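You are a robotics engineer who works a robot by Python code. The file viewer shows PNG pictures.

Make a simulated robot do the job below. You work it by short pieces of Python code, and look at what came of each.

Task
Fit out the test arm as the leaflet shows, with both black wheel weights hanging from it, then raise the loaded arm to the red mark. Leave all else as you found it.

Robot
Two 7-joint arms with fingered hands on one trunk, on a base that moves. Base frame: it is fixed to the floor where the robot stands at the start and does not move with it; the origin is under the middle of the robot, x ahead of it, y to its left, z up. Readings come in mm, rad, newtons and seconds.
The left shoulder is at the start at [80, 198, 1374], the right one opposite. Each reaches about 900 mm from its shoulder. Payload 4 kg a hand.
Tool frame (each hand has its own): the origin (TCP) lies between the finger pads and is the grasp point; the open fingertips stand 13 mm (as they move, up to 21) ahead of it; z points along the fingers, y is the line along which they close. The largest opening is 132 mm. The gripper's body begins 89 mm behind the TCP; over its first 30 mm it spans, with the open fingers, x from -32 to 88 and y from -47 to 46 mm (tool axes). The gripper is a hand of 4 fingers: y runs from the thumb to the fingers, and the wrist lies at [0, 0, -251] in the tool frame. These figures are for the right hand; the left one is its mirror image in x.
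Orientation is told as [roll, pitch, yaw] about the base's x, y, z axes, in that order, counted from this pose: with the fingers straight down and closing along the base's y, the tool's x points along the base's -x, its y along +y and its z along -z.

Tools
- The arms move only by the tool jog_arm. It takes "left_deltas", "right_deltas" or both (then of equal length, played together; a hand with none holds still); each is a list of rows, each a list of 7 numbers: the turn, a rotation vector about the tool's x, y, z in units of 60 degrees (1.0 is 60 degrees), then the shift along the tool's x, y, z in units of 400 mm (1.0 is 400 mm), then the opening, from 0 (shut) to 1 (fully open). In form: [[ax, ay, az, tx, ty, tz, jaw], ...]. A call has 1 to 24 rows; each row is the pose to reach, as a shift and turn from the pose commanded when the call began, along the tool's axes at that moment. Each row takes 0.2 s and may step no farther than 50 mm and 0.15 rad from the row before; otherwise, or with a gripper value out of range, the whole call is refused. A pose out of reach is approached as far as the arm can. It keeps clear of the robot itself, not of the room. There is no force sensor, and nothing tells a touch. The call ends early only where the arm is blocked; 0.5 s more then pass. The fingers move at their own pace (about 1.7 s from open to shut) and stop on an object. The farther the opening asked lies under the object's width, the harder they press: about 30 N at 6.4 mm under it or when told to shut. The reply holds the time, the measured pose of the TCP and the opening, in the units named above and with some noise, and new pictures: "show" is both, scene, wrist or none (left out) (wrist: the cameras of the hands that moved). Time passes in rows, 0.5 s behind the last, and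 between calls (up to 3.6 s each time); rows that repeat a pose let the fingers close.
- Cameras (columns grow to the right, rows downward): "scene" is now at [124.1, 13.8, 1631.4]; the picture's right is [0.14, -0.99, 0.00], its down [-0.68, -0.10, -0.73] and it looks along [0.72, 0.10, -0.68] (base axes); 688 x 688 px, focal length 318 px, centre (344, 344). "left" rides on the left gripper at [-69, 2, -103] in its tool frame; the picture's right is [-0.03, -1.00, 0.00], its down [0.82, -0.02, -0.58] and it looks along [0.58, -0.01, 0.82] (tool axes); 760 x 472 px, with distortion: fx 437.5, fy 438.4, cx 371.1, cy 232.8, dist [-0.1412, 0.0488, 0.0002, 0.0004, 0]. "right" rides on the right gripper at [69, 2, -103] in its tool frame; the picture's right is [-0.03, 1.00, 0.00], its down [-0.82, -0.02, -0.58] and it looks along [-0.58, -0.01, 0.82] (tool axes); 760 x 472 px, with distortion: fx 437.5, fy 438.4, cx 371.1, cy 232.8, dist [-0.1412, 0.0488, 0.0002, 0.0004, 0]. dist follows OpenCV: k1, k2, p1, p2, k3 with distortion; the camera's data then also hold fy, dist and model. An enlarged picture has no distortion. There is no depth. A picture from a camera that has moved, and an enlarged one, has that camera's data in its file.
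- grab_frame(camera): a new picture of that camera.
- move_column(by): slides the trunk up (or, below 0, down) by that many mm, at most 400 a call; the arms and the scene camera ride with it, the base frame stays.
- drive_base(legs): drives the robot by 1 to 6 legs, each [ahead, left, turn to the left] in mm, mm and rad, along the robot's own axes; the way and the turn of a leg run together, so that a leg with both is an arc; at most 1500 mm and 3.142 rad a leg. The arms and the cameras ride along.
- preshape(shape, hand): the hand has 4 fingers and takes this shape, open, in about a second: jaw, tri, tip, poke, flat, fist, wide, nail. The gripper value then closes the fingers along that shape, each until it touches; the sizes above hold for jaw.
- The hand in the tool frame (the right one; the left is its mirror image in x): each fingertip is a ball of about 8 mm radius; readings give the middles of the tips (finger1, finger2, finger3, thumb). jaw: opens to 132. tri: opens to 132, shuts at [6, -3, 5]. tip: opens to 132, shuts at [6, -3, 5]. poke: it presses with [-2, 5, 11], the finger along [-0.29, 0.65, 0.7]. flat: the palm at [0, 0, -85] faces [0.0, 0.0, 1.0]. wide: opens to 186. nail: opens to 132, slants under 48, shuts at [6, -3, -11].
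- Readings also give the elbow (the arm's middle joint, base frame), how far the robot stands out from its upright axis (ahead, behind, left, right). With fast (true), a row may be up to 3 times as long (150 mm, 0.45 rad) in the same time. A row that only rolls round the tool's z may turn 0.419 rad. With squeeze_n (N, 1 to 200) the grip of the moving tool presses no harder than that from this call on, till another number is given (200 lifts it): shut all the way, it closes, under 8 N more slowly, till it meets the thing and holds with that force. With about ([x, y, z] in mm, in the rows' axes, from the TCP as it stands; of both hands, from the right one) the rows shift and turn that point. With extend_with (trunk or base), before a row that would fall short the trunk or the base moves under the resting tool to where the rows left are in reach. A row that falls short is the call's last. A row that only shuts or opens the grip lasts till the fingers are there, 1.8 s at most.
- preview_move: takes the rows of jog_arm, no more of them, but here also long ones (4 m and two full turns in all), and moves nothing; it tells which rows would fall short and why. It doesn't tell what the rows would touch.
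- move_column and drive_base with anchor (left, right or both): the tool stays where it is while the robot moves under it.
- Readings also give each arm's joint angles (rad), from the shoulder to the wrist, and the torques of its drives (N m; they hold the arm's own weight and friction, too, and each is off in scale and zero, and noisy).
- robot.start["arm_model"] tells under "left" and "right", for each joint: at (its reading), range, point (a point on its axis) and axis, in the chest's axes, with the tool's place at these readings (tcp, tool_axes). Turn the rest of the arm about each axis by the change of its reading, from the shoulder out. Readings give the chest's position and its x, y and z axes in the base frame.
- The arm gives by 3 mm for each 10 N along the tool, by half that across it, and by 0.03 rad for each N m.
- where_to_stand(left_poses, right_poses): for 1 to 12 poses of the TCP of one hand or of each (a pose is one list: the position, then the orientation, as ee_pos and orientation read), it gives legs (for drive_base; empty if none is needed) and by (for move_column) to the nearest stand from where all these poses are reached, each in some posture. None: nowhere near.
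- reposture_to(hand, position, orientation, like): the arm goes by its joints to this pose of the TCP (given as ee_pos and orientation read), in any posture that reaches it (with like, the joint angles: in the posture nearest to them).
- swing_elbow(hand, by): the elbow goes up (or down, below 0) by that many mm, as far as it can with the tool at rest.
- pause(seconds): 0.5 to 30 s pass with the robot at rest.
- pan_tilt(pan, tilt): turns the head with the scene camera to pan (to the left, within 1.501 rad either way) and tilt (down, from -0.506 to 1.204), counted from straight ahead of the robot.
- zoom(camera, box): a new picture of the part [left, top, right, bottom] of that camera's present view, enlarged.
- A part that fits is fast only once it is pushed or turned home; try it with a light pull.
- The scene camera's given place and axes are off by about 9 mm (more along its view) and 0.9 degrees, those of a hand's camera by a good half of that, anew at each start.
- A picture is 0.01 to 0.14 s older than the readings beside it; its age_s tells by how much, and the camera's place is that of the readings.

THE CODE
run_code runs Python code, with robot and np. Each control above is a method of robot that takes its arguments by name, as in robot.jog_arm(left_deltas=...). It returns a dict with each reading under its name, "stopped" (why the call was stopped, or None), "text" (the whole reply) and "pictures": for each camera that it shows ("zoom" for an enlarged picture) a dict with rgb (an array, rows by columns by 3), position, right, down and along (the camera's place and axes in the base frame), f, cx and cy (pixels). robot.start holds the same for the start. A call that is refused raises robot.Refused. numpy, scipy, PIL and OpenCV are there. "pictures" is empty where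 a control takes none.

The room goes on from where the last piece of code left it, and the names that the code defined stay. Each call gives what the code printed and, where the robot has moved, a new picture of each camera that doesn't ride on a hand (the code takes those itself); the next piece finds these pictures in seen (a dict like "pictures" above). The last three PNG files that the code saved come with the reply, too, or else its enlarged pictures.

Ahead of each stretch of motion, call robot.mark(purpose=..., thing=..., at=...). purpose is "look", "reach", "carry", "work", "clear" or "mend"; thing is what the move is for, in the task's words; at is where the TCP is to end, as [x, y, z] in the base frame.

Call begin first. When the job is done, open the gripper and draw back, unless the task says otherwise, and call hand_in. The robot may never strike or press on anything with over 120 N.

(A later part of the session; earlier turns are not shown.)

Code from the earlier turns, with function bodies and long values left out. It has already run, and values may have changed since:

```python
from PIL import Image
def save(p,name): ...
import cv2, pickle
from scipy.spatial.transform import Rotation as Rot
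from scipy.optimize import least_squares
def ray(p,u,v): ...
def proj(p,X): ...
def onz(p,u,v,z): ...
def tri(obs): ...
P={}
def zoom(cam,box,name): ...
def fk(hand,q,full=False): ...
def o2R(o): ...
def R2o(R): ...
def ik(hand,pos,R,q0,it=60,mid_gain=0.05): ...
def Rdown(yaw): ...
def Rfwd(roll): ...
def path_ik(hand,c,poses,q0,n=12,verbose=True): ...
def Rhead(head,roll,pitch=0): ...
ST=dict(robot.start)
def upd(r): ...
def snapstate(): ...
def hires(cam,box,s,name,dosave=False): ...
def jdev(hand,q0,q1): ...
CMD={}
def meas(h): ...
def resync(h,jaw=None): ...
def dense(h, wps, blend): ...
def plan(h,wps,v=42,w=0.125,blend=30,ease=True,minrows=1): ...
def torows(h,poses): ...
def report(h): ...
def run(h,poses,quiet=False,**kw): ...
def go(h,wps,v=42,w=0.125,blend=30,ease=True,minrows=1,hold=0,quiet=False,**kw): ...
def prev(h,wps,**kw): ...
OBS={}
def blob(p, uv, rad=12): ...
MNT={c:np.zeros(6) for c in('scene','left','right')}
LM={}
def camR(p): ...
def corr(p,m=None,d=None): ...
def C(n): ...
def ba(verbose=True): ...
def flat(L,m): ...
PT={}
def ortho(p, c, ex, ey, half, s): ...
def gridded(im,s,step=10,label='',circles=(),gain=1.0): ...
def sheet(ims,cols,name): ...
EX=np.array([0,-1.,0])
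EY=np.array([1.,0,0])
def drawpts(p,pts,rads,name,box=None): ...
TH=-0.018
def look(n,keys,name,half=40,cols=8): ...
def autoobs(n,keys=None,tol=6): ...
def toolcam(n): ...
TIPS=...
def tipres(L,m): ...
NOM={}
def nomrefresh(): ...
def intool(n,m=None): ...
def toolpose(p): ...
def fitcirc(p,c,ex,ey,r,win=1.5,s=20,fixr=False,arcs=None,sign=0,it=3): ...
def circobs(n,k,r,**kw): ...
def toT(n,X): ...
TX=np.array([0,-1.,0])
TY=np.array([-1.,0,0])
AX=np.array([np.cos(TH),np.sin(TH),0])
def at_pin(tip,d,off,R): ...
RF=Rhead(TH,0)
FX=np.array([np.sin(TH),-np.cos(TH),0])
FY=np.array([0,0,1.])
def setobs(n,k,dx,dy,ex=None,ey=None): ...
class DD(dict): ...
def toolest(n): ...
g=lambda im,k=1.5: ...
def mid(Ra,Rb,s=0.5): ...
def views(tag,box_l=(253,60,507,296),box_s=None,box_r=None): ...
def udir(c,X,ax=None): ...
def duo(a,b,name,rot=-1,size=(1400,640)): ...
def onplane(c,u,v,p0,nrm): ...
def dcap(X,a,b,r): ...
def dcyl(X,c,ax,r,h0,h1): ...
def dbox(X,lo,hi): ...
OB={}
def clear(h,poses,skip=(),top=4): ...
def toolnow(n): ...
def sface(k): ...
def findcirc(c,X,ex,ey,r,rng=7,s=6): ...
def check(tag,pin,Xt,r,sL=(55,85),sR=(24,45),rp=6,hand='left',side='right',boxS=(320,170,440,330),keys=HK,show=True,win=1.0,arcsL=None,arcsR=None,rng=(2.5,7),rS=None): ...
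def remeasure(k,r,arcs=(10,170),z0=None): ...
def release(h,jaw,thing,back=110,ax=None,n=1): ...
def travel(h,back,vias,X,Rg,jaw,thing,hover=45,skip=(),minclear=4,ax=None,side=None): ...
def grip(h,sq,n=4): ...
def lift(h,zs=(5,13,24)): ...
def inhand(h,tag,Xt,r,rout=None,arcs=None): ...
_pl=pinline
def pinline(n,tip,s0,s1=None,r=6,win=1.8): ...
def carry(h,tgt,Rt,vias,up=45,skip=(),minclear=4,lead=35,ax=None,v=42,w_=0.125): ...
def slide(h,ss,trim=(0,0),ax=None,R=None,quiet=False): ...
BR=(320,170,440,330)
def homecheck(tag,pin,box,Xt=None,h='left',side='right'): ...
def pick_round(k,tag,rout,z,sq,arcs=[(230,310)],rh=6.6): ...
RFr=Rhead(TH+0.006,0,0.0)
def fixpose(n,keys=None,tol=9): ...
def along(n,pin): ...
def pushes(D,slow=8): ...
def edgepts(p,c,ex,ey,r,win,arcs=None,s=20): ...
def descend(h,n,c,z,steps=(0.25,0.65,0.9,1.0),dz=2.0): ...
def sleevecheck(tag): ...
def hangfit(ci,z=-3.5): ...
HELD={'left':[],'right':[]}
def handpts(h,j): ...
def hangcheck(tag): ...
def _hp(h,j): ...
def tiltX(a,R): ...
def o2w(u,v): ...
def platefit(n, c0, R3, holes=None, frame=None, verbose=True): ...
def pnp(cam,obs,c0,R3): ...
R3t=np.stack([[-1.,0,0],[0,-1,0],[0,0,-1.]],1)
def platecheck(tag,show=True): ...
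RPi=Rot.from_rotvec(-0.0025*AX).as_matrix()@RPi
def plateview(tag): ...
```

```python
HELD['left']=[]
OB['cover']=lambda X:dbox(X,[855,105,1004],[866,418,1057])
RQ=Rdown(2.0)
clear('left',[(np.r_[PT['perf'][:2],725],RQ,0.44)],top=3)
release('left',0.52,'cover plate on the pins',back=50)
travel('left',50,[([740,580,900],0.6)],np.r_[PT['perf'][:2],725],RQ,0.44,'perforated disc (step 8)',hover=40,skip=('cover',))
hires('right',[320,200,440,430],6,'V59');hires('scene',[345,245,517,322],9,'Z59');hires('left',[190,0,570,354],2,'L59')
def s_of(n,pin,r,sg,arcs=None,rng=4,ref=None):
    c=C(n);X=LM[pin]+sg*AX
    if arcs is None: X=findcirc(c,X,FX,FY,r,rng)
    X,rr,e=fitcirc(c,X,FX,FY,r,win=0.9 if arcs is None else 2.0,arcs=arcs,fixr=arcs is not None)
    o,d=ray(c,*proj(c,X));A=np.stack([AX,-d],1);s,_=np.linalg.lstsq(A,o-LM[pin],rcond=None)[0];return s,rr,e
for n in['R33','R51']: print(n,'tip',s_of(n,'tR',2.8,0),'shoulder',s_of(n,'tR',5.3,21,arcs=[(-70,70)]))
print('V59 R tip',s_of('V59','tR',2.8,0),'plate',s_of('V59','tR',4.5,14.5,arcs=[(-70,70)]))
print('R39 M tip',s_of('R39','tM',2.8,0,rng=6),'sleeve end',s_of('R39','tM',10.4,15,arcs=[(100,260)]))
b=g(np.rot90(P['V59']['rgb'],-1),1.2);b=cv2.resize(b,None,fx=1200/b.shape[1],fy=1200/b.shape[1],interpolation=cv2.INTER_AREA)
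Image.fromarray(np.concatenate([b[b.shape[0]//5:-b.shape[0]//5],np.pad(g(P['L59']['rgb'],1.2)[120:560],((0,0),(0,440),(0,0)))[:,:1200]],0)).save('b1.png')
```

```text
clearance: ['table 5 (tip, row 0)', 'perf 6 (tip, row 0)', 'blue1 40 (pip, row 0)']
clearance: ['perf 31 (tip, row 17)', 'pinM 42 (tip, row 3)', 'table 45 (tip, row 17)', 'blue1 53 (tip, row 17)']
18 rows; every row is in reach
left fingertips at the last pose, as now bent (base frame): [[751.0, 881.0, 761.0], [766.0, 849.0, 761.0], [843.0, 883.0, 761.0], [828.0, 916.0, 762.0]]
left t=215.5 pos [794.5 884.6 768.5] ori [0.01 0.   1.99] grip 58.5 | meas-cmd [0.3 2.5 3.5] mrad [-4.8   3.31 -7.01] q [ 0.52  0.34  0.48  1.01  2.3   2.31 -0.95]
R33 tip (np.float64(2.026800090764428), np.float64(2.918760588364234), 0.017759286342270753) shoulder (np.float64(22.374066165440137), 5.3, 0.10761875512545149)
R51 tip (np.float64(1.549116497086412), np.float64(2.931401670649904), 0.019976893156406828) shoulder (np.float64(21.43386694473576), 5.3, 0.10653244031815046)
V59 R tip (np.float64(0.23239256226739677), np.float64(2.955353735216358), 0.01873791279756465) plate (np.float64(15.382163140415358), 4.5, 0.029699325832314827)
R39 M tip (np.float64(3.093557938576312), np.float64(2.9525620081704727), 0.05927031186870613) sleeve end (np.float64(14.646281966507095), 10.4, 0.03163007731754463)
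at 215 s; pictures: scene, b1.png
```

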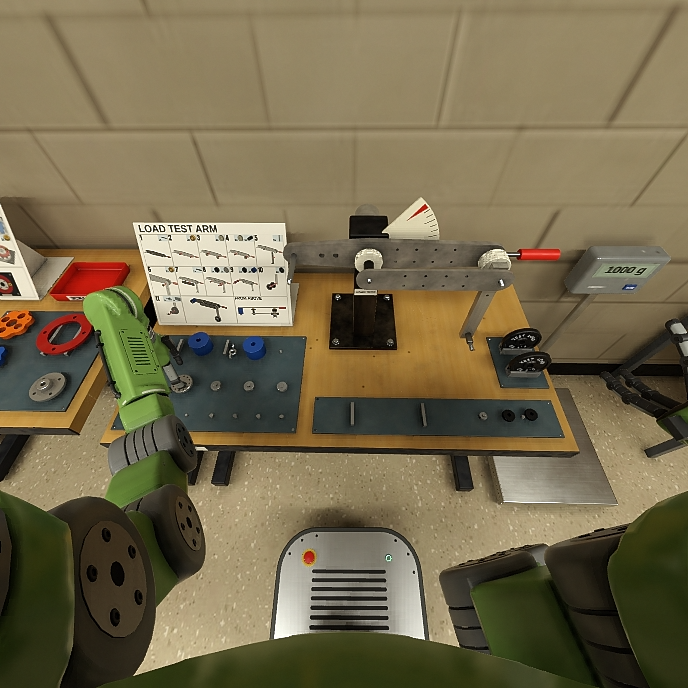

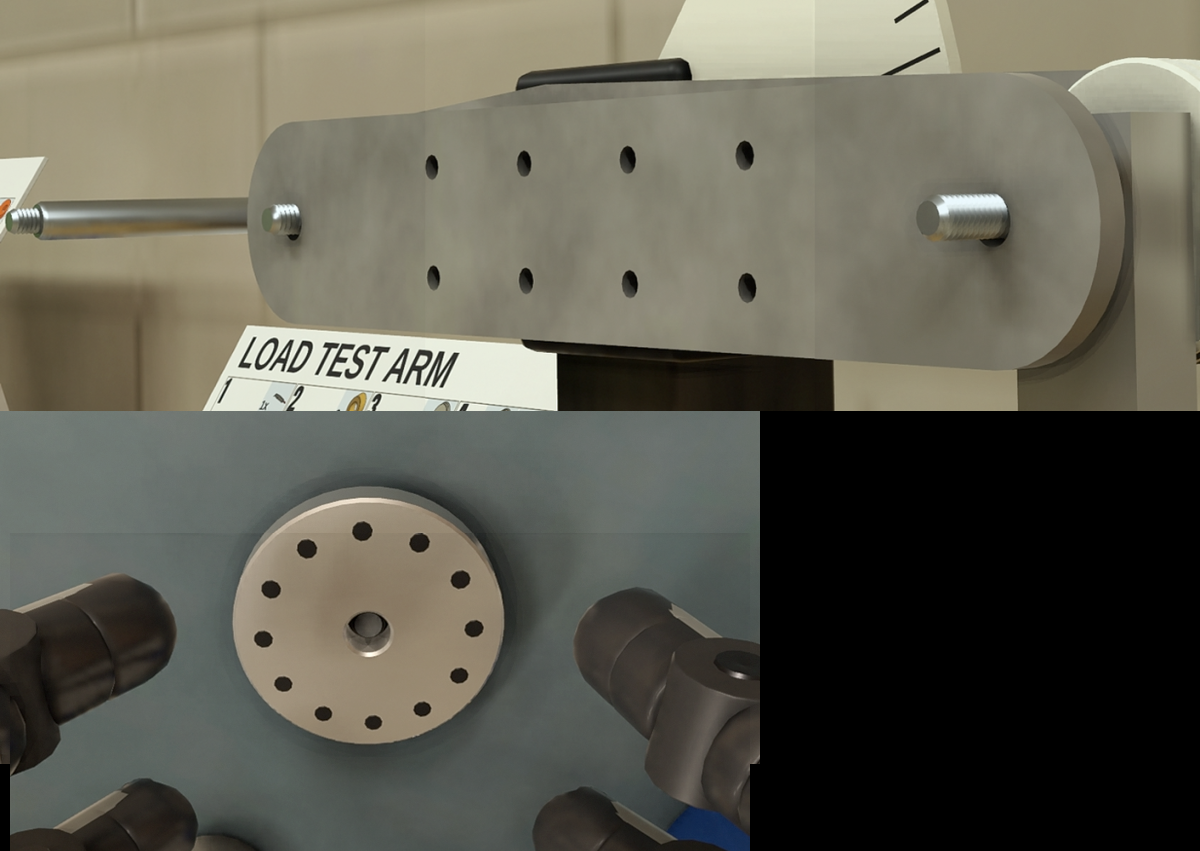

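```python
c=findcirc(C('L59'),PT['perf'],EX,EY,4.8,4);c,rr,e=fitcirc(C('L59'),c,EX,EY,4.8,win=0.9);c2=fitcirc(C('L59'),c,EX,EY,26.3,win=1.2);print(c,rr,c2)
descend('left','L59',c2[0]-RQ@[0,0.8,0],725.3,dz=1.5);grip('left',20,5)
robot.mark(purpose='carry',thing='perforated disc onto the right pin (step 8)',at=[842,132,1030])
lift('left',(4,10,18,25));X=inhand('left','60',[0,0.8,1.5],4.8,26.3,None)
assert abs(X[0])<2.5 and abs(X[1])<3 and ST['left_grip_width']>30
del OB['perf']
tgt=at_pin(LM['tR'],-6,[0.5,1.0,13],RF)+[1.5,1.0,-2.8]
carry('left',tgt,RFr,[([740,500,900],0.5)],lead=30)
def thincheck(tag,pin,Xt,r,rS=None,boxS=BR,sR=None,hand='left',rng=(3,7)):
    nH,nV='H'+tag,'V'+tag
    hires('left',[190,0,570,354],2,nH);hires('right',list(boxS),6,nV)
    return nH,nV
nH,nV=thincheck('61','tR',None,None);duo(nH,nV,'b1.png')
```

```text
[795.36 882.27 723.81] 4.362314018428939 (array([795.34, 882.32, 723.81]), np.float64(26.821804699774404), 0.0479271185308383)
left t=217.3 pos [799.8 882.6 725.4] ori [0.   0.   1.99] grip 58.5 | meas-cmd [4.92 1.17 1.6 ] mrad [-1.74  1.41 -8.  ] q [ 0.51  0.37  0.36  0.98  2.41  2.13 -0.82]
left t=219.1 pos [798.7 882.2 724. ] ori [0.   0.   1.99] grip 38.7 | meas-cmd [3.82 0.77 0.2 ] mrad [-4.38  2.41 -8.01] q [ 0.51  0.37  0.36  0.98  2.41  2.13 -0.82]
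[[-18.2, 29.2, 5.0], [17.9, 22.0, 3.5], [18.3, -20.2, 3.9], [-18.9, -27.1, 5.5]]
hole in tool [-0.62  2.86  1.5 ] r 4.42 e 0.12
rim (array([-1.12,  2.18,  1.5 ]), np.float64(26.25984962794405), 0.11946194923688536)
clearance: ['pinR 9 (tip, row 21)', 'cover 19 (tip, row 21)', 'hanger 38 (tip, row 21)', 'table 49 (tip, row 0)']
22 rows; every row is in reach
left fingertips at the last pose, as now bent (base frame): [[827.0, 162.0, 1048.0], [826.0, 155.0, 1012.0], [825.0, 113.0, 1013.0], [826.0, 106.0, 1050.0]]
left t=226.0 pos [ 822.7  134.2 1030.7] ori [-3.   -1.57  2.98] grip 38.5 | meas-cmd [-0.41  1.31  2.24] mrad [-0.75 -4.74 -5.  ] q [-1.16  0.46  0.47  0.85  1.27  1.36 -0.61]
at 226 s; pictures: scene, b1.png
```

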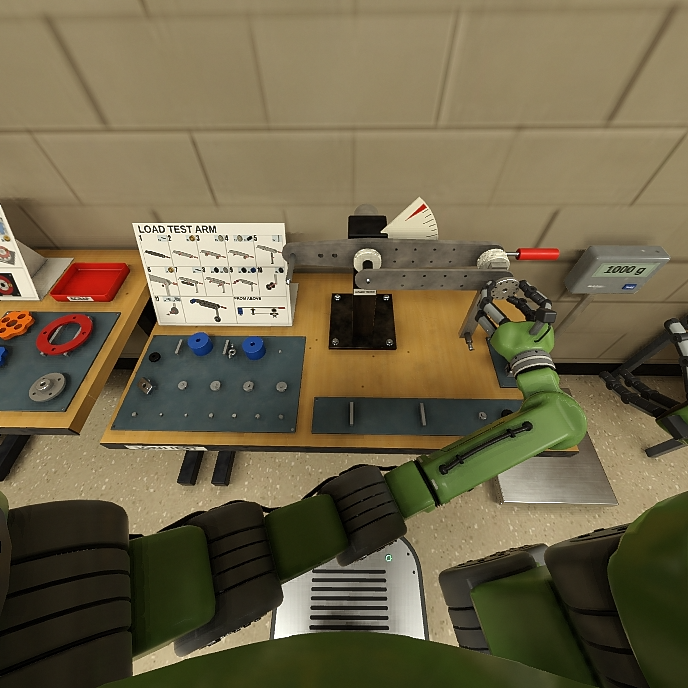

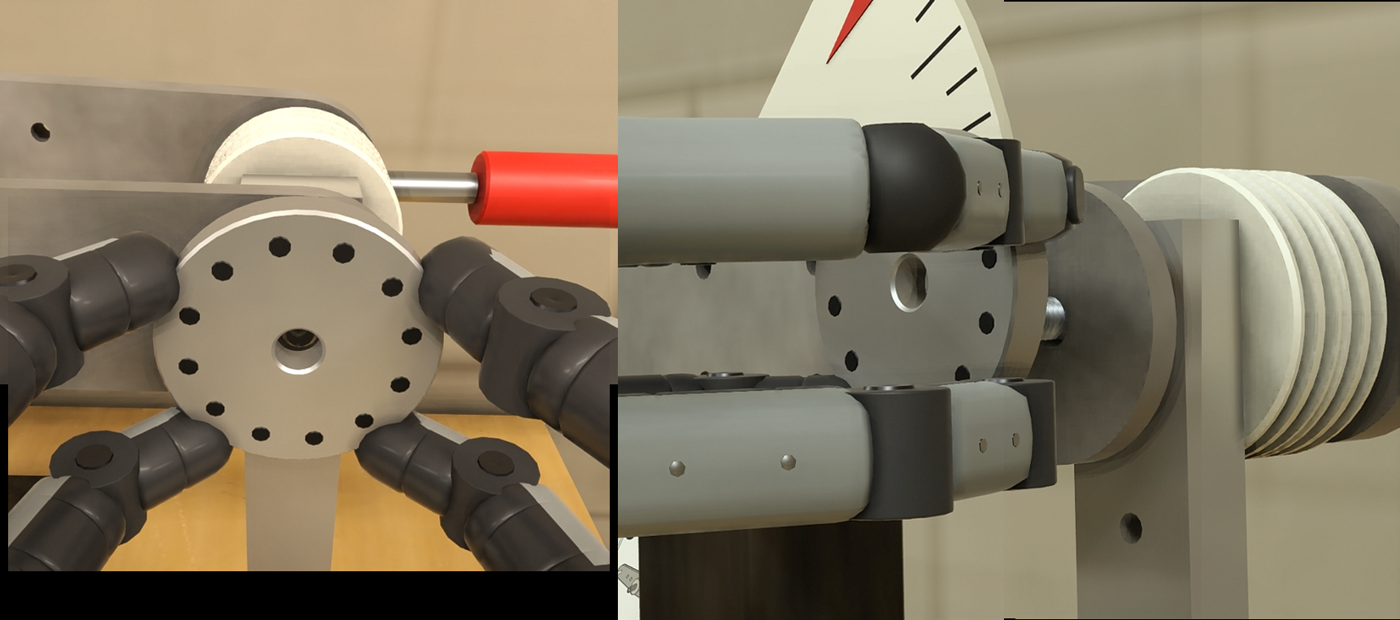

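```python
def ringpose(n,cam=None):
    cam=intool(n) if cam is None else cam;im=P[n]['rgb'].astype(float).mean(2)
    bg=cv2.medianBlur(im.astype(np.uint8),61).astype(float)
    m=((im<0.55*bg)&(bg>70)).astype(np.uint8);k,lab,st,ce=cv2.connectedComponentsWithStats(m)
    c0=proj(cam,[0,1,1.5]);pts=[ce[i]+.5 for i in range(1,k) if 120<st[i,4]<700 and 0.6<st[i,2]/st[i,3]<1.8 and st[i,4]>0.65*st[i,2]*st[i,3] and 70<np.linalg.norm(ce[i]-c0)<190]
    pts=np.array(pts);X=np.array([onplane(cam,*p,[0,0,1.5],np.array([0,0,1.])) for p in pts]);a=np.arctan2(X[:,1]-X[:,1].mean(),X[:,0]-X[:,0].mean())
    ph=np.angle(np.exp(12j*a).mean())/12;idx=np.round((a-ph)/(np.pi/6))
    def f(x):
        Rr=Rot.from_rotvec([x[3],x[4],0]).as_matrix();an=x[5]+idx*np.pi/6
        return (proj(cam,x[:3]+(np.stack([21*np.cos(an),21*np.sin(an),0*an],1))@Rr.T)-pts).ravel()
    s=least_squares(f,[0,1,1.5,0,0,ph],loss='soft_l1');nrm=Rot.from_rotvec([s.x[3],s.x[4],0]).apply([0,0,1])
    print(n,len(pts),'centre',s.x[:3],'tilt deg about x,y',np.degrees(s.x[3:5]),'res %.2f'%np.abs(s.fun).max());return s.x[:3],nrm
ringpose('L59');ringpose('G60');cD,nD=ringpose('H61');print(nD,ST['left_fingertips'])
sheet([g(P['G60']['rgb'],1.2)],1,'b1.png')
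```

```text
L59 4 centre [ 4.88 -0.09 41.79] tilt deg about x,y [ 3.89 -6.17] res 13.90
G60 12 centre [-5.09  1.14  0.94] tilt deg about x,y [-0.11  1.3 ] res 0.15
H61 12 centre [-5.4   1.2   1.36] tilt deg about x,y [-0.05  0.9 ] res 0.12
[0.02 0.   1.  ] [[-18.2, 29.2, 5.0], [18.4, 21.1, 3.8], [18.3, -20.2, 3.9], [-18.9, -27.2, 3.9]]
at 226 s; pictures: b1.png
```

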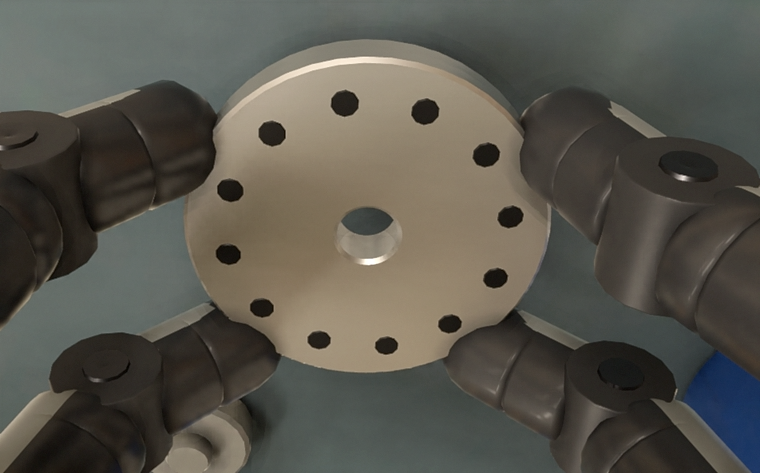

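```python
def perfcheck(tag,take=True):
    nH,nV,nZ='H'+tag,'V'+tag,'Z'+tag
    if take: hires('left',[190,0,570,354],2,nH);hires('right',list(BR),6,nV)
    hires('scene',[455,235,532,312],9,nZ)
    fixpose(nH,['h4']);t,R=toolest(nH);cD,_=ringpose(nH);X=t+R@cD;rel=(X-LM['tR'])@np.stack([AX,-FX,FY],1);print('by hand camera',rel)
    res=[];ims=[]
    for n in(nV,nZ):
        c=findcirc(C(n),X,FX,FY,4.6,5 if n==nV else 3);c,rr,e=fitcirc(C(n),c,FX,FY,4.6,win=0.8);u=udir(C(n),LM['tR'])
        d=_pl(n,LM['tR'],54,62,29,2.5)[0]+0.3*u[2];res.append((u[1:],(c-LM['tR'])@u-d));print(n,'r %.2f e %.2f'%(rr,e),'HOLE-PIN %.2f'%res[-1][1],'pin %.2f'%d)
        ims.append(gridded(ortho(C(n),c,FX,FY,10,10),10,step=5,circles=[rr],gain=1.3,label=n))
    e=np.linalg.solve([a for a,b in res],[b for a,b in res]);print('dy,dz',e);sheet(ims,2,'c%s.png'%tag);return e,rel
e,rel=perfcheck('61',False)
slide('left',(1,3,5.5,7),trim=(-0.5*(e[0]+rel[1]),-e[1]))
e,rel=perfcheck('62')
```

```text
fix H61 ['h4'] [ 0.71  0.62  0.4  -0.5   0.53  0.01] maxres 0.1
H61 12 centre [-5.4   1.2   1.36] tilt deg about x,y [-0.05  0.9 ] res 0.12
by hand camera [-18.26   0.53   6.74]
V61 r 5.11 e 0.05 HOLE-PIN 6.94 pin 0.08
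Z61 r 4.42 e 0.02 HOLE-PIN -3.25 pin -0.08
dy,dz [0.64 6.93]
left t=227.3 pos [ 828.8  132.1 1022.5] ori [-3.08 -1.57  3.06] grip 38.1 | meas-cmd [-1.31 -0.08  0.97] mrad [-0.21 -2.79 -2.  ] q [-1.15  0.48  0.44  0.82  1.27  1.35 -0.57]
  fix H62 ['h4'] [ 0.13 -0.98 -0.17  0.49  0.05  0.2 ] maxres 0.1
H62 12 centre [-5.4   1.26  1.4 ] tilt deg about x,y [0.03 0.58] res 0.13
by hand camera [-11.57  -0.31  -1.62]
V62 r 4.41 e 0.02 HOLE-PIN -0.94 pin -0.42
Z62 r 4.42 e 0.03 HOLE-PIN 0.59 pin -0.08
dy,dz [ 0.09 -0.94]
at 227 s; pictures: scene, c61.png, c62.png
```

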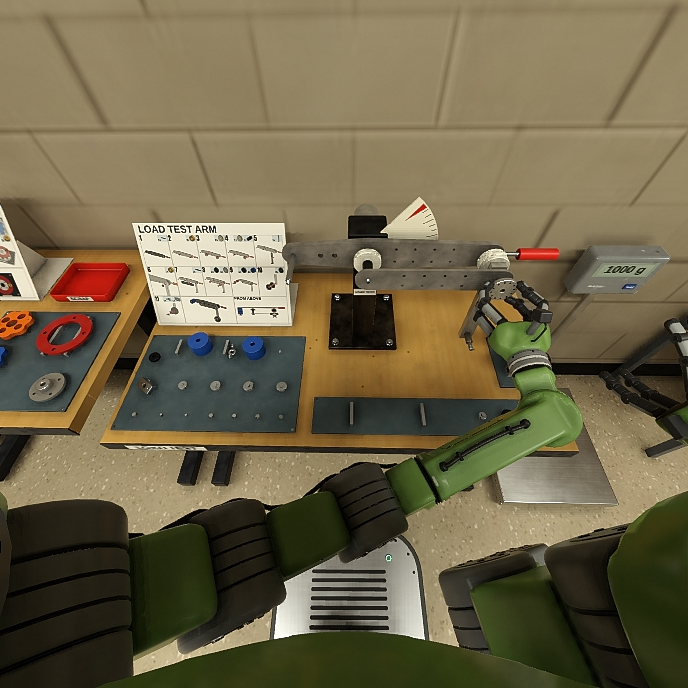

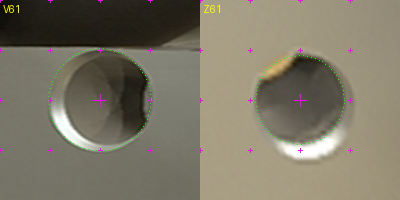

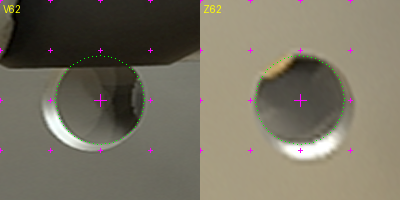

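```python
slide('left',(0.3,1.5,3.5,6,9,12,15,17,17),trim=(0,1.0))
hires('left',[190,0,570,354],2,'H63');hires('right',list(BR),6,'V63');fixpose('H63',['h4']);t,R=toolest('H63');cD,_=ringpose('H63');print((t+R@cD-LM['tR'])@np.stack([AX,-FX,FY],1))
duo('H63','V63','b1.png',size=(1300,560))
```

```text
left t=229.6 pos [ 843.1  132.6 1024.3] ori [ 3.11 -1.56 -3.12] grip 38.6 | meas-cmd [-4.01  0.73  1.77] mrad [ 0.13 -5.79 -0.  ] q [-1.13  0.53  0.41  0.78  1.27  1.32 -0.54]
H63 13 centre [-5.26  1.24  1.34] tilt deg about x,y [-0.2   0.56] res 45.38
[ 4.3  -0.6  -0.06]
at 230 s; pictures: scene, b1.png
```

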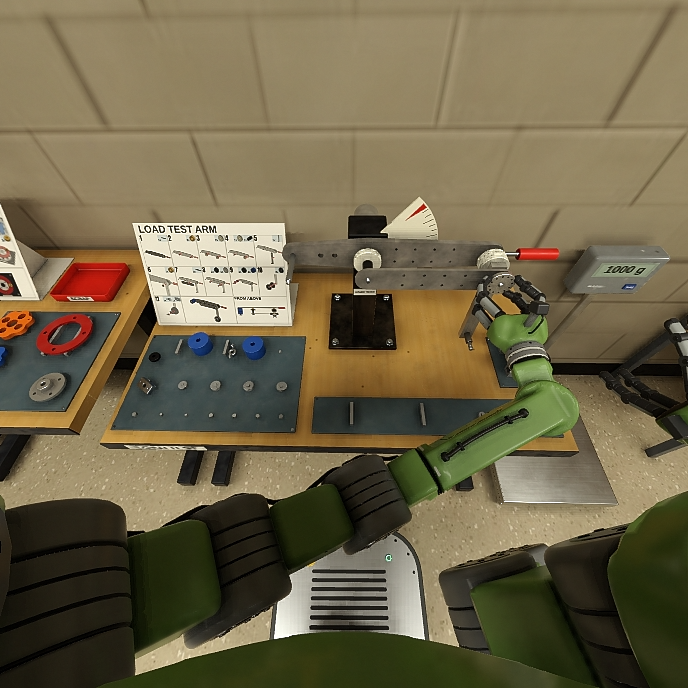

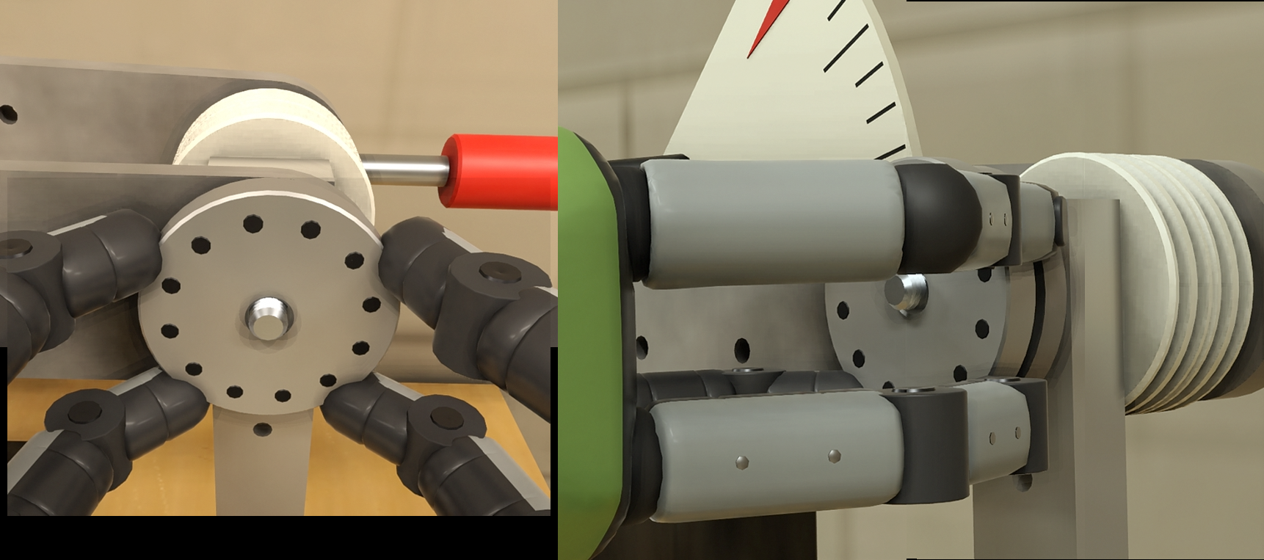

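```python
p0,R,_=CMD['left']
robot.mark(purpose='work',thing='press the perforated disc home',at=[836,132,1030])
run('left',[(p0-0.7*AX,R,0.44)],quiet=True)
p1=p0-19*AX+[0,0,5]
run('left',[(p0-7*AX,R,0.44),(p0-16*AX+[0,0,2],R,0.44),(p1,R,0.44),(p1,R,0.1)]+[(p1+s*AX,R,0.1) for s in(3,6,8.5,10,10)])
hires('left',[190,0,570,354],2,'H64');hires('right',list(BR),6,'V64');print((toolnow('H64')[0]-LM['tR'])@np.stack([AX,-FX,FY],1))
duo('H64','V64','b1.png',size=(1300,560))
# a waiting pose for the left hand whose camera sees the two pins from the side
cch=np.array(ST['chest position']);best=[]
tc,Rc0=NOM['left'];q0=np.array([0,-0.2,0.8,1.3,2.3,1.8,0.5])
rs=np.random.RandomState(0)
for i in range(500):
    pos=np.array([rs.uniform(690,790),rs.uniform(600,760),rs.uniform(930,1080)]);Rr=Rhead(rs.uniform(-0.7,0.1),rs.uniform(-np.pi,-1.2),rs.uniform(0,0.7))
    cp=pos+Rr@tc;Rc=Rr@Rc0;v=np.array([Rc.T@(LM[k]-cp) for k in('tM','tR')]);uv=v[:,:2]/v[:,2:]
    if np.abs(uv[:,0]).max()>0.22 or np.abs(uv[:,1]).max()>0.42 or abs(cp[2]-1030)>50: continue
    q,e,m=ik('left',pos-cch,Rr,q0,it=40)
    if e<1: best.append((m,pos,Rr,q,cp,uv))
best.sort(key=lambda b:-b[0])
for b in best[:5]: print('%.2f'%b[0],b[1],b[3],'cam',b[4],b[5].ravel(),b[2][:,2])
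```

```text
left t=234.4 pos [ 835.5  131.3 1030.6] ori [-2.89 -1.57  2.88] grip 13.1 | meas-cmd [-2.61 -0.74  3.07] mrad [-0.99 -3.66 -3.  ] q [-1.14  0.5   0.44  0.81  1.28  1.33 -0.57]
[-6.08 -1.74 -0.25]
at 234 s; pictures: scene, b1.png
```

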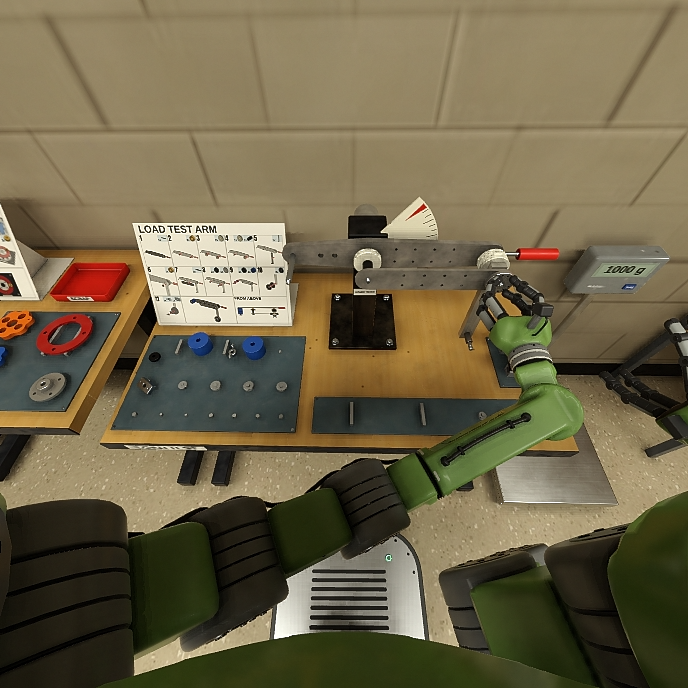

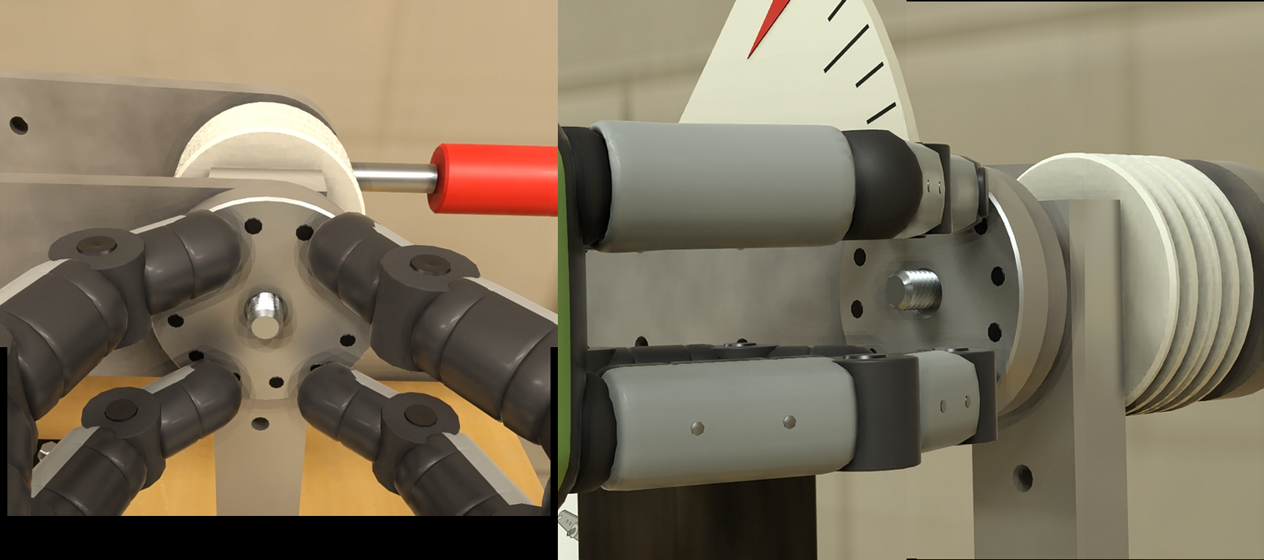

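```python
best=[];n_ok=0
for i in range(30000):
    pos=np.array([rs.uniform(700,800),rs.uniform(570,760),rs.uniform(900,1100)]);Rr=Rhead(rs.uniform(-0.8,0.1),rs.uniform(-np.pi,-1.2),rs.uniform(0,0.8))
    cp=pos+Rr@tc;Rc=Rr@Rc0;v=np.array([Rc.T@(LM[k]-cp) for k in('tM','tR')]);uv=v[:,:2]/v[:,2:]
    if np.abs(uv[:,0]).max()>0.28 or np.abs(uv[:,1]).max()>0.46 or abs(cp[2]-1030)>90: continue
    n_ok+=1
    if n_ok>500: break
    q,e,m=ik('left',pos-cch,Rr,q0,it=30)
    if e<1: best.append((m,pos,Rr,q,cp,uv))
best.sort(key=lambda b:-b[0]);print(n_ok,len(best))
for b in best[:8]: print('%.2f'%b[0],b[1],b[3],'cam',b[4],b[5].ravel(),b[2][:,2])
Image.fromarray(np.zeros((8,8,3),np.uint8)).save('z.png')
```

```text
501 21
0.25 [ 739.25  590.41 1064.59] [ 0.05 -0.65  1.2   2.09  2.61  2.2  -0.6 ] cam [ 663.07  677.17 1109.79] [ 0.04  0.17 -0.08  0.45] [ 0.76 -0.2  -0.62]
0.25 [ 710.36  584.31 1059.47] [ 0.19 -0.66  1.33  1.99  2.61  2.56 -0.54] cam [ 636.19  676.45 1096.66] [ 0.04  0.09 -0.19  0.3 ] [ 0.62 -0.33 -0.71]
0.17 [ 720.21  587.55 1059.42] [ 0.2  -0.63  1.26  2.02  2.69  2.45 -0.52] cam [ 645.63  680.42 1093.88] [ 0.02  0.09 -0.19  0.31] [ 0.66 -0.33 -0.68]
0.14 [ 709.06  626.05 1058.22] [ 0.44 -0.63  1.39  1.83  2.72  2.72 -0.95] cam [ 651.54  728.48 1097.89] [ 0.11  0.09 -0.06  0.27] [ 0.57 -0.41 -0.71]
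0.11 [ 715.95  603.87 1010.3 ] [ 0.21 -0.71  1.14  2.08  2.75  2.27 -0.8 ] cam [ 655.83  697.84 1064.43] [0.28 0.23 0.11 0.46] [ 0.65 -0.27 -0.71]
0.08 [ 779.49  609.4  1039.09] [ 0.23 -0.45  1.2   1.8   2.78  2.32 -0.71] cam [ 716.47  706.31 1083.93] [ 0.02  0.25 -0.1   0.44] [ 0.65 -0.32 -0.69]
0.06 [ 764.62  648.66 1080.72] [ 0.47 -0.32  1.38  1.52  2.8   2.73 -0.98] cam [ 713.42  755.89 1116.13] [-0.02  0.08 -0.13  0.23] [ 0.55 -0.47 -0.69]
0.05 [701.63 633.24 961.52] [ 0.64 -1.1   0.76  2.    1.78 -1.12  1.83] cam [624.83 729.73 974.33] [0.26 0.03 0.23 0.29] [ 0.95 -0.31 -0.03]
at 234 s; pictures: z.png
```

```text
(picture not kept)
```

```python
_,posL,RL,_,_,_=best[0]
OB['perfR']=lambda X:dcyl(X,LM['tR'],AX,27,7,15)
p0,R,j=CMD['left']
w=[(p0-45*AX,R,j),([750,380,1040],mid(R,RL,0.5),0.55),(posL,RL,0.6)]
m=clear('left',plan('left',w),skip=('perfR','cover','pinR'));r=prev('left',w);assert m>10 and 'every row is in reach' in r['text']
robot.mark(purpose='clear',thing='perforated disc on the right pin',at=[float(x) for x in posL])
go('left',w)
RN=Rdown(0.0);XN=np.r_[PT['nutL'][:2],724.0]
resync('right');p0,R,j=CMD['right']
q=path_ik('right',np.array(ST['chest position']),[([690,-10,900],mid(R,RN,0.55)),(XN+[0,0,80],RN),(XN+[0,0,40],RN)],ST['right_joint angles'])
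w=[([690,-10,900],mid(R,RN,0.55),0.5),(XN+[0,0,80],RN,0.2),(XN+[0,0,40],RN,0.2)]
m=clear('right',plan('right',w));r=prev('right',w)
rr=robot.grab_frame(camera='left');save(rr['pictures']['left'],'b1.png')
```

```text
clearance: ['hanger 43 (tip, row 0)', 'dR 59 (tip, row 0)', 'pinM 84 (tip, row 9)', 'pinL 86 (tip, row 14)']
18 rows; every row is in reach
left fingertips at the last pose, as now bent (base frame): [[736.0, 605.0, 1048.0], [734.0, 570.0, 1057.0], [752.0, 575.0, 1078.0], [754.0, 611.0, 1069.0]]
left t=238.5 pos [ 740.4  594.1 1065.8] ori [-0.88  0.25  1.51] grip 78.4 | meas-cmd [1.15 3.69 1.21] mrad [ 2.82 -0.49 -7.93] q [ 0.06 -0.49  1.05  2.18  2.52  2.36 -0.69]
   right [690, -10, 900] [ 0.79 -1.15  1.66  1.34  0.65 -1.29  3.  ] maxerr 212.7 minmargin 0.00
   right [705.17  33.21 804.  ] [ 0.71 -1.15  1.66  0.62  0.85 -1.76  3.  ] maxerr 755.8 minmargin 0.00
   right [705.17  33.21 764.  ] [ 0.72 -1.11  1.66  0.42  0.8  -1.67  3.  ] maxerr 785.7 minmargin 0.00
clearance: ['nutL 31 (tip, row 19)', 'nutR 37 (tip, row 19)', 'table 44 (tip, row 19)', 'wh1 90 (pip, row 19)']
20 rows; right hand would fall short: row 8, 9, 10, 11, 12, 13, 14, 15, 16, 17, 18, 19, 20 (row 8: joint 2, 7 at its end (1 is at the shoulder); short by 10.0 mm and 0.087 rad; another posture of the arm reaches the last pose; with extend_with the robot looks for a place from which the rows are in reach)
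right fingertips at the last pose, as now bent (base frame): [[686.0, 107.0, 758.0], [722.0, 107.0, 758.0], [722.0, -41.0, 759.0], [686.0, -41.0, 759.0]]
at 238 s; pictures: scene, b1.png
```

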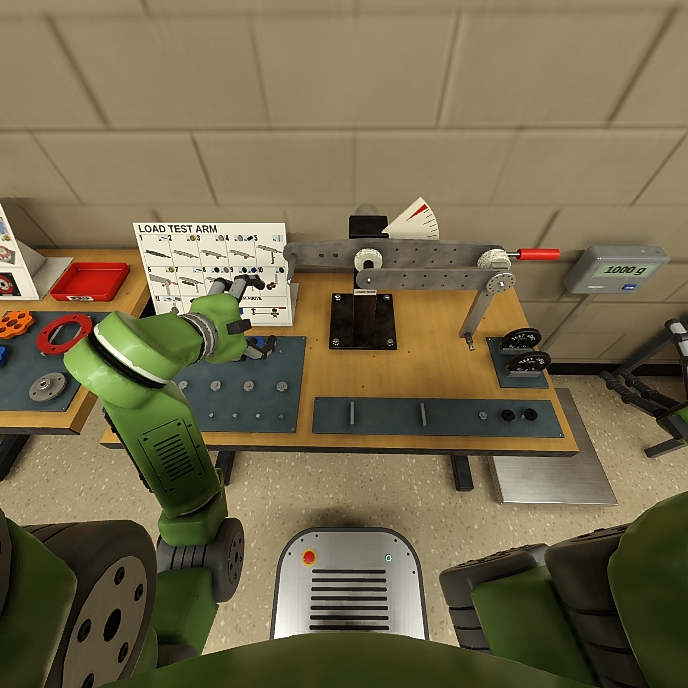

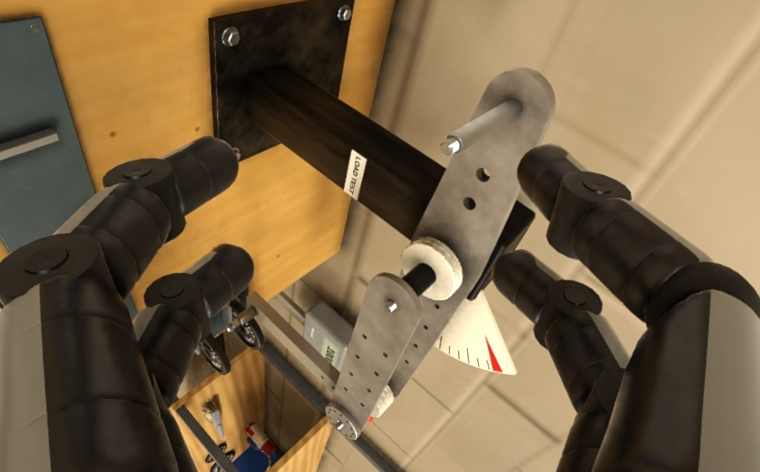

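```python
RN=Rdown(2.0);p0,R,j=CMD['right']
Rv=Rhead(0.1,np.pi,0.8)
w=[([690,-10,900],Rv,0.5),(XN+[0,0,80],RN,0.2),(XN+[0,0,40],RN,0.2)]
q=path_ik('right',np.array(ST['chest position']),[(a,b) for a,b,c_ in w]+[([760,250,900],mid(RN,Rhead(TH,0),0.5)),([825,392,1030],Rhead(TH,0)),([845,392,1030],Rhead(TH,1.5)),([845,392,1030],Rhead(TH,3.0))],ST['right_joint angles'])
m=clear('right',plan('right',w,w=0.14));r=prev('right',w,w=0.14);assert m>10 and 'every row is in reach' in r['text']
robot.mark(purpose='reach',thing='knurled nut (step 8)',at=[float(x) for x in XN])
go('right',w,w=0.14,hold=1)
hires('right',[190,0,570,354],2,'N65',True)
print(np.array(ST['chest position']),ST['left_ee_pos'])
```

```text
right [690, -10, 900] [ 1.02 -0.5   1.    1.63  1.4  -2.09  1.4 ] maxerr 0.0 minmargin 0.44
   right [705.17  33.21 804.  ] [ 0.52 -0.4   1.48  0.71  0.8  -2.24  2.99] maxerr 0.0 minmargin 0.01
   right [705.17  33.21 764.  ] [ 0.52 -0.39  1.4   0.68  0.71 -2.1   2.9 ] maxerr 0.0 minmargin 0.02
   right [760, 250, 900] [ 0.37 -1.15  1.66  1.19  1.15 -1.43  3.  ] maxerr 197.2 minmargin 0.00
   right [825, 392, 1030] [-0.64 -0.03 -0.11  2.35 -0.61 -1.09  3.  ] maxerr 806.9 minmargin 0.00
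   right [845, 392, 1030] [-0.59 -0.29  0.4   1.99 -0.69 -0.92  0.93] maxerr 904.9 minmargin 0.00
   right [845, 392, 1030] [-0.59 -0.26  0.35  2.03 -0.68 -0.93  2.42] maxerr 0.0 minmargin 0.54
clearance: ['nutL 31 (tip, row 22)', 'nutR 36 (tip, row 22)', 'table 44 (tip, row 22)', 'wh1 72 (pip, row 22)']
23 rows; every row is in reach
right fingertips at the last pose, as now bent (base frame): [[644.0, -14.0, 758.0], [629.0, 18.0, 758.0], [764.0, 80.0, 759.0], [779.0, 47.0, 759.0]]
right t=243.7 pos [704.9  33.8 763.4] ori [0.01 0.   2.  ] grip 25.8 | meas-cmd [-0.27  0.59 -0.6 ] mrad [-2.99  4.13 -0.  ] q [ 0.53 -0.29  1.11  0.99  0.81 -2.26  3.  ]
[ 277.7  433.3 1233. ] [740.1, 593.8, 1065.9]
at 244 s; pictures: scene, N65.png
```

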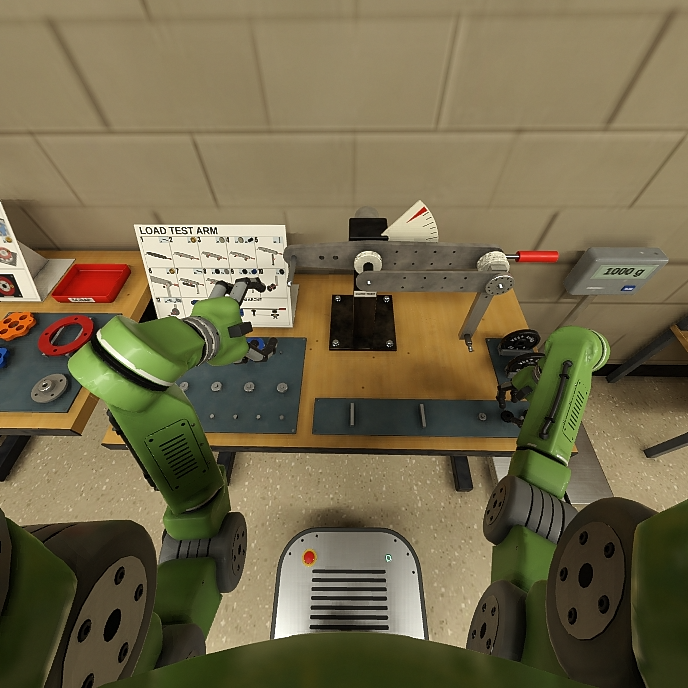

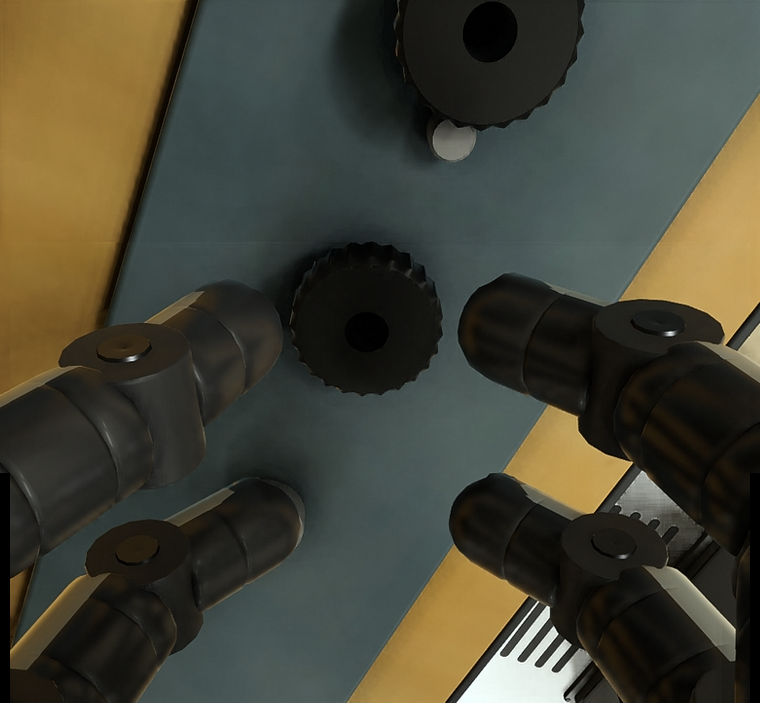

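```python
nomrefresh();ci=intool('N65');print(ST['right_fingertips'])
RT=[('N65',[18,-21.2,5],(228,337)),('N65',[18,21.2,5],(514,329)),('N65',[-18,-21.2,5],(255,526)),('N65',[-18,21.2,5],(498,522))]
print([np.round(proj(ci,X)-uv,1) for n,X,uv in RT])
TIPS=TIPS[:4]+RT
for k in['nutL','nutR']:
    for n in['N65','R0','S3','S4','S1']:
        try:
            c=findcirc(C(n),PT[k],EX,EY,4.25,3);c,rr,e=fitcirc(C(n),c,EX,EY,4.25,win=0.6)
            print(k,n,c,'%.2f %.2f'%(rr,e))
            if n!='S1' and e<0.08: OBS[(n,k)]=proj(C(n),c)
        except Exception as ex: print(k,n,ex)
# drop pictures that were only used for a pose fix
for key in [k for k in OBS if k[0][0] in 'HVZ' or k[0] in('L9','R9')]: del OBS[key]
old={k:LM[k].copy() for k in LM}
sd=ba(False);print(MNT,tipres(None,MNT)*5)
for k in['nutL','nutR','tR','tM','tL']: print(k,LM[k],sd[k],LM[k]-old.get(k,LM[k]))
print(toolest('N65')[0],toolpose(P['N65'])[0])
sheet([gridded(ortho(C('N65'),LM['nutL'],EX,EY,24,12),12,step=5,circles=[4.25,14.5],gain=2.2),gridded(ortho(C('S1'),LM['nutL'],EX,EY,24,12),12,step=5,circles=[4.25,14.5],gain=2.2)],2,'b1.png')
```

```text
[[18.5, 20.8, 5.1], [-18.3, 21.6, 5.3], [-18.3, -21.3, 4.9], [17.5, -21.1, 5.3]]
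[array([4.4, 2.2]), array([1.7, 4.1]), array([ 1.4, -1.4]), array([ 0.7, -1.6])]
nutL N65 [706.27  33.57 722.87] 4.30 0.02
nutL R0 [704.29  32.77 722.87] 4.18 0.06
nutL S3 [704.28  33.37 722.87] 4.17 0.06
nutL S4 [704.34  33.41 722.87] 4.17 0.06
nutL S1 [704.28  33.03 722.87] 4.00 0.08
nutR N65 [708.49 -22.66 720.5 ] 4.39 0.02
nutR R0 [707.67 -23.51 720.5 ] 4.21 0.06
nutR S3 [707.91 -24.42 720.5 ] 4.18 0.06
nutR S4 [708.07 -24.48 720.5 ] 4.19 0.06
nutR S1 [708.52 -23.66 720.5 ] 4.01 0.07
{'scene': array([  0.41,  -5.62,  -5.95,  -3.22, -11.15,   5.02]), 'left': array([-2.57, -2.69, -1.68,  5.82,  8.15,  0.88]), 'right': array([-1.38, -1.61, -4.3 , -3.55, -4.02, -2.12])} [-2.72  4.1   2.09  3.01 -0.86 -3.66  5.68 -4.45 -0.31  0.41 -0.79  2.32 -2.43 -1.8  -1.65 -1.94]
nutL [705.07  33.55 721.87] [0.47 0.41 0.59] [0. 0. 0.]
nutR [707.77 -22.91 721.96] [0.5  0.47 0.67] [0. 0. 0.]
tR [ 840.78  133.25 1030.29] [0.42 0.42 0.42] [ 0.16  0.7  -0.47]
tM [ 853.15  392.25 1030.22] [0.54 0.52 0.58] [-0.07  0.42 -0.51]
tL [ 850.74  551.83 1030.19] [0.68 0.61 0.73] [-0.21  0.2  -0.53]
[704.3   33.28 764.01] [704.7   33.75 764.15]
at 244 s; pictures: b1.png
```

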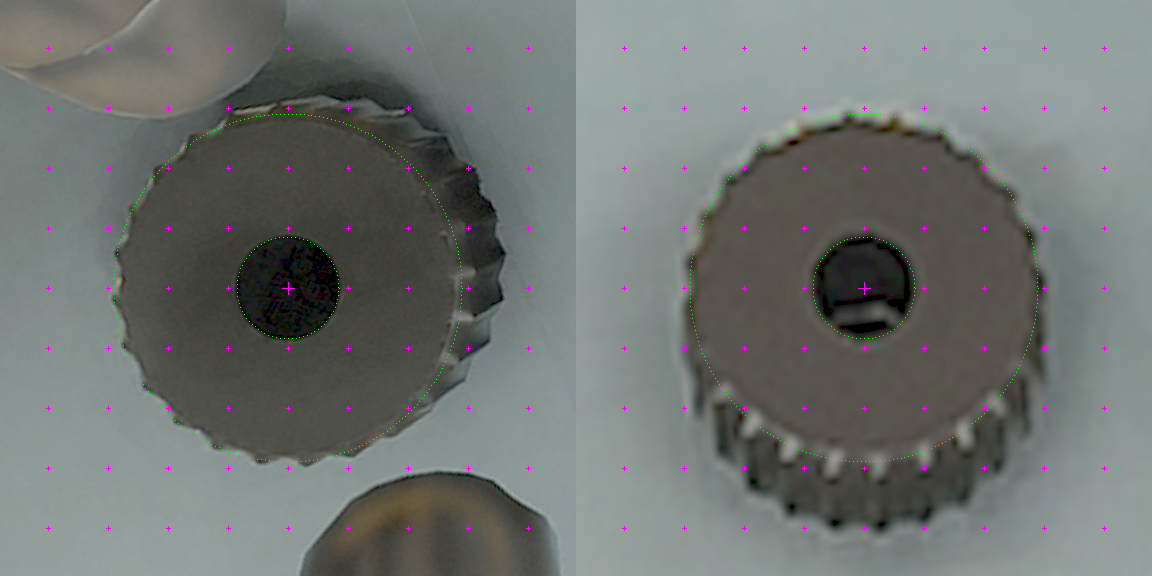

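```python
TXr=np.array([0,1.,0]);TYr=np.array([1.,0,0])
t=toolest('N65')[0];p0,R,j=CMD['right'];RN=Rdown(2.2)
pg=np.r_[p0[:2]+(LM['nutL'][:2]-t[:2]),722.3-0.5]
run('right',[(np.r_[pg[:2],z],mid(R,RN,s),j) for z,s in((754,0.4),(738,0.9),(726,1),(pg[2],1))])
def nutin(h,tag,z=0.6,take=True):
    n='G'+tag
    if take: hires(h,[253,130,507,288],3,n)
    ci=intool(n);ax=(TX,TY) if h=='left' else (TXr,TYr)
    c=findcirc(ci,[0,0,z],*ax,4.3,4);c,rr,e=fitcirc(ci,c,*ax,4.3,win=0.6);print('nut hole in tool',c,'r %.2f e %.2f'%(rr,e));return c
nutin('right','66');print(toolpose(P['G66'])[0])
grip('right',20,5)
robot.mark(purpose='carry',thing='knurled nut onto the middle pin (step 8)',at=[845,392,1030])
lift('right',(4,10,18,25));cN=nutin('right','67')
sheet([g(P['G66']['rgb'],1.8),g(P['G67']['rgb'],1.8)],2,'b1.png')
```

```text
right t=245.0 pos [705.6  33.8 720.6] ori [ 0.  -0.   2.2] grip 26.0 | meas-cmd [-0.34  0.33 -1.2 ] mrad [ 0.66  4.19 -1.  ] q [ 0.53 -0.25  0.96  1.    0.73 -2.12  2.71]
nut hole in tool [-0.17 -0.42  0.6 ] r 4.33 e 0.02
[705.52  33.15 722.19]
right t=246.7 pos [705.6  33.8 720.5] ori [ 0.  -0.   2.2] grip 4.6 | meas-cmd [-0.34  0.33 -1.3 ] mrad [ 0.67  4.19 -3.  ] q [ 0.53 -0.25  0.96  1.    0.73 -2.12  2.71]
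[[18.6, 6.1, 3.5], [-18.0, 4.6, 1.7], [-17.5, -6.3, 2.8], [19.9, -4.1, 2.6]]
nut hole in tool [-2.17 -0.75  0.6 ] r 4.45 e 0.02
at 249 s; pictures: scene, b1.png
```

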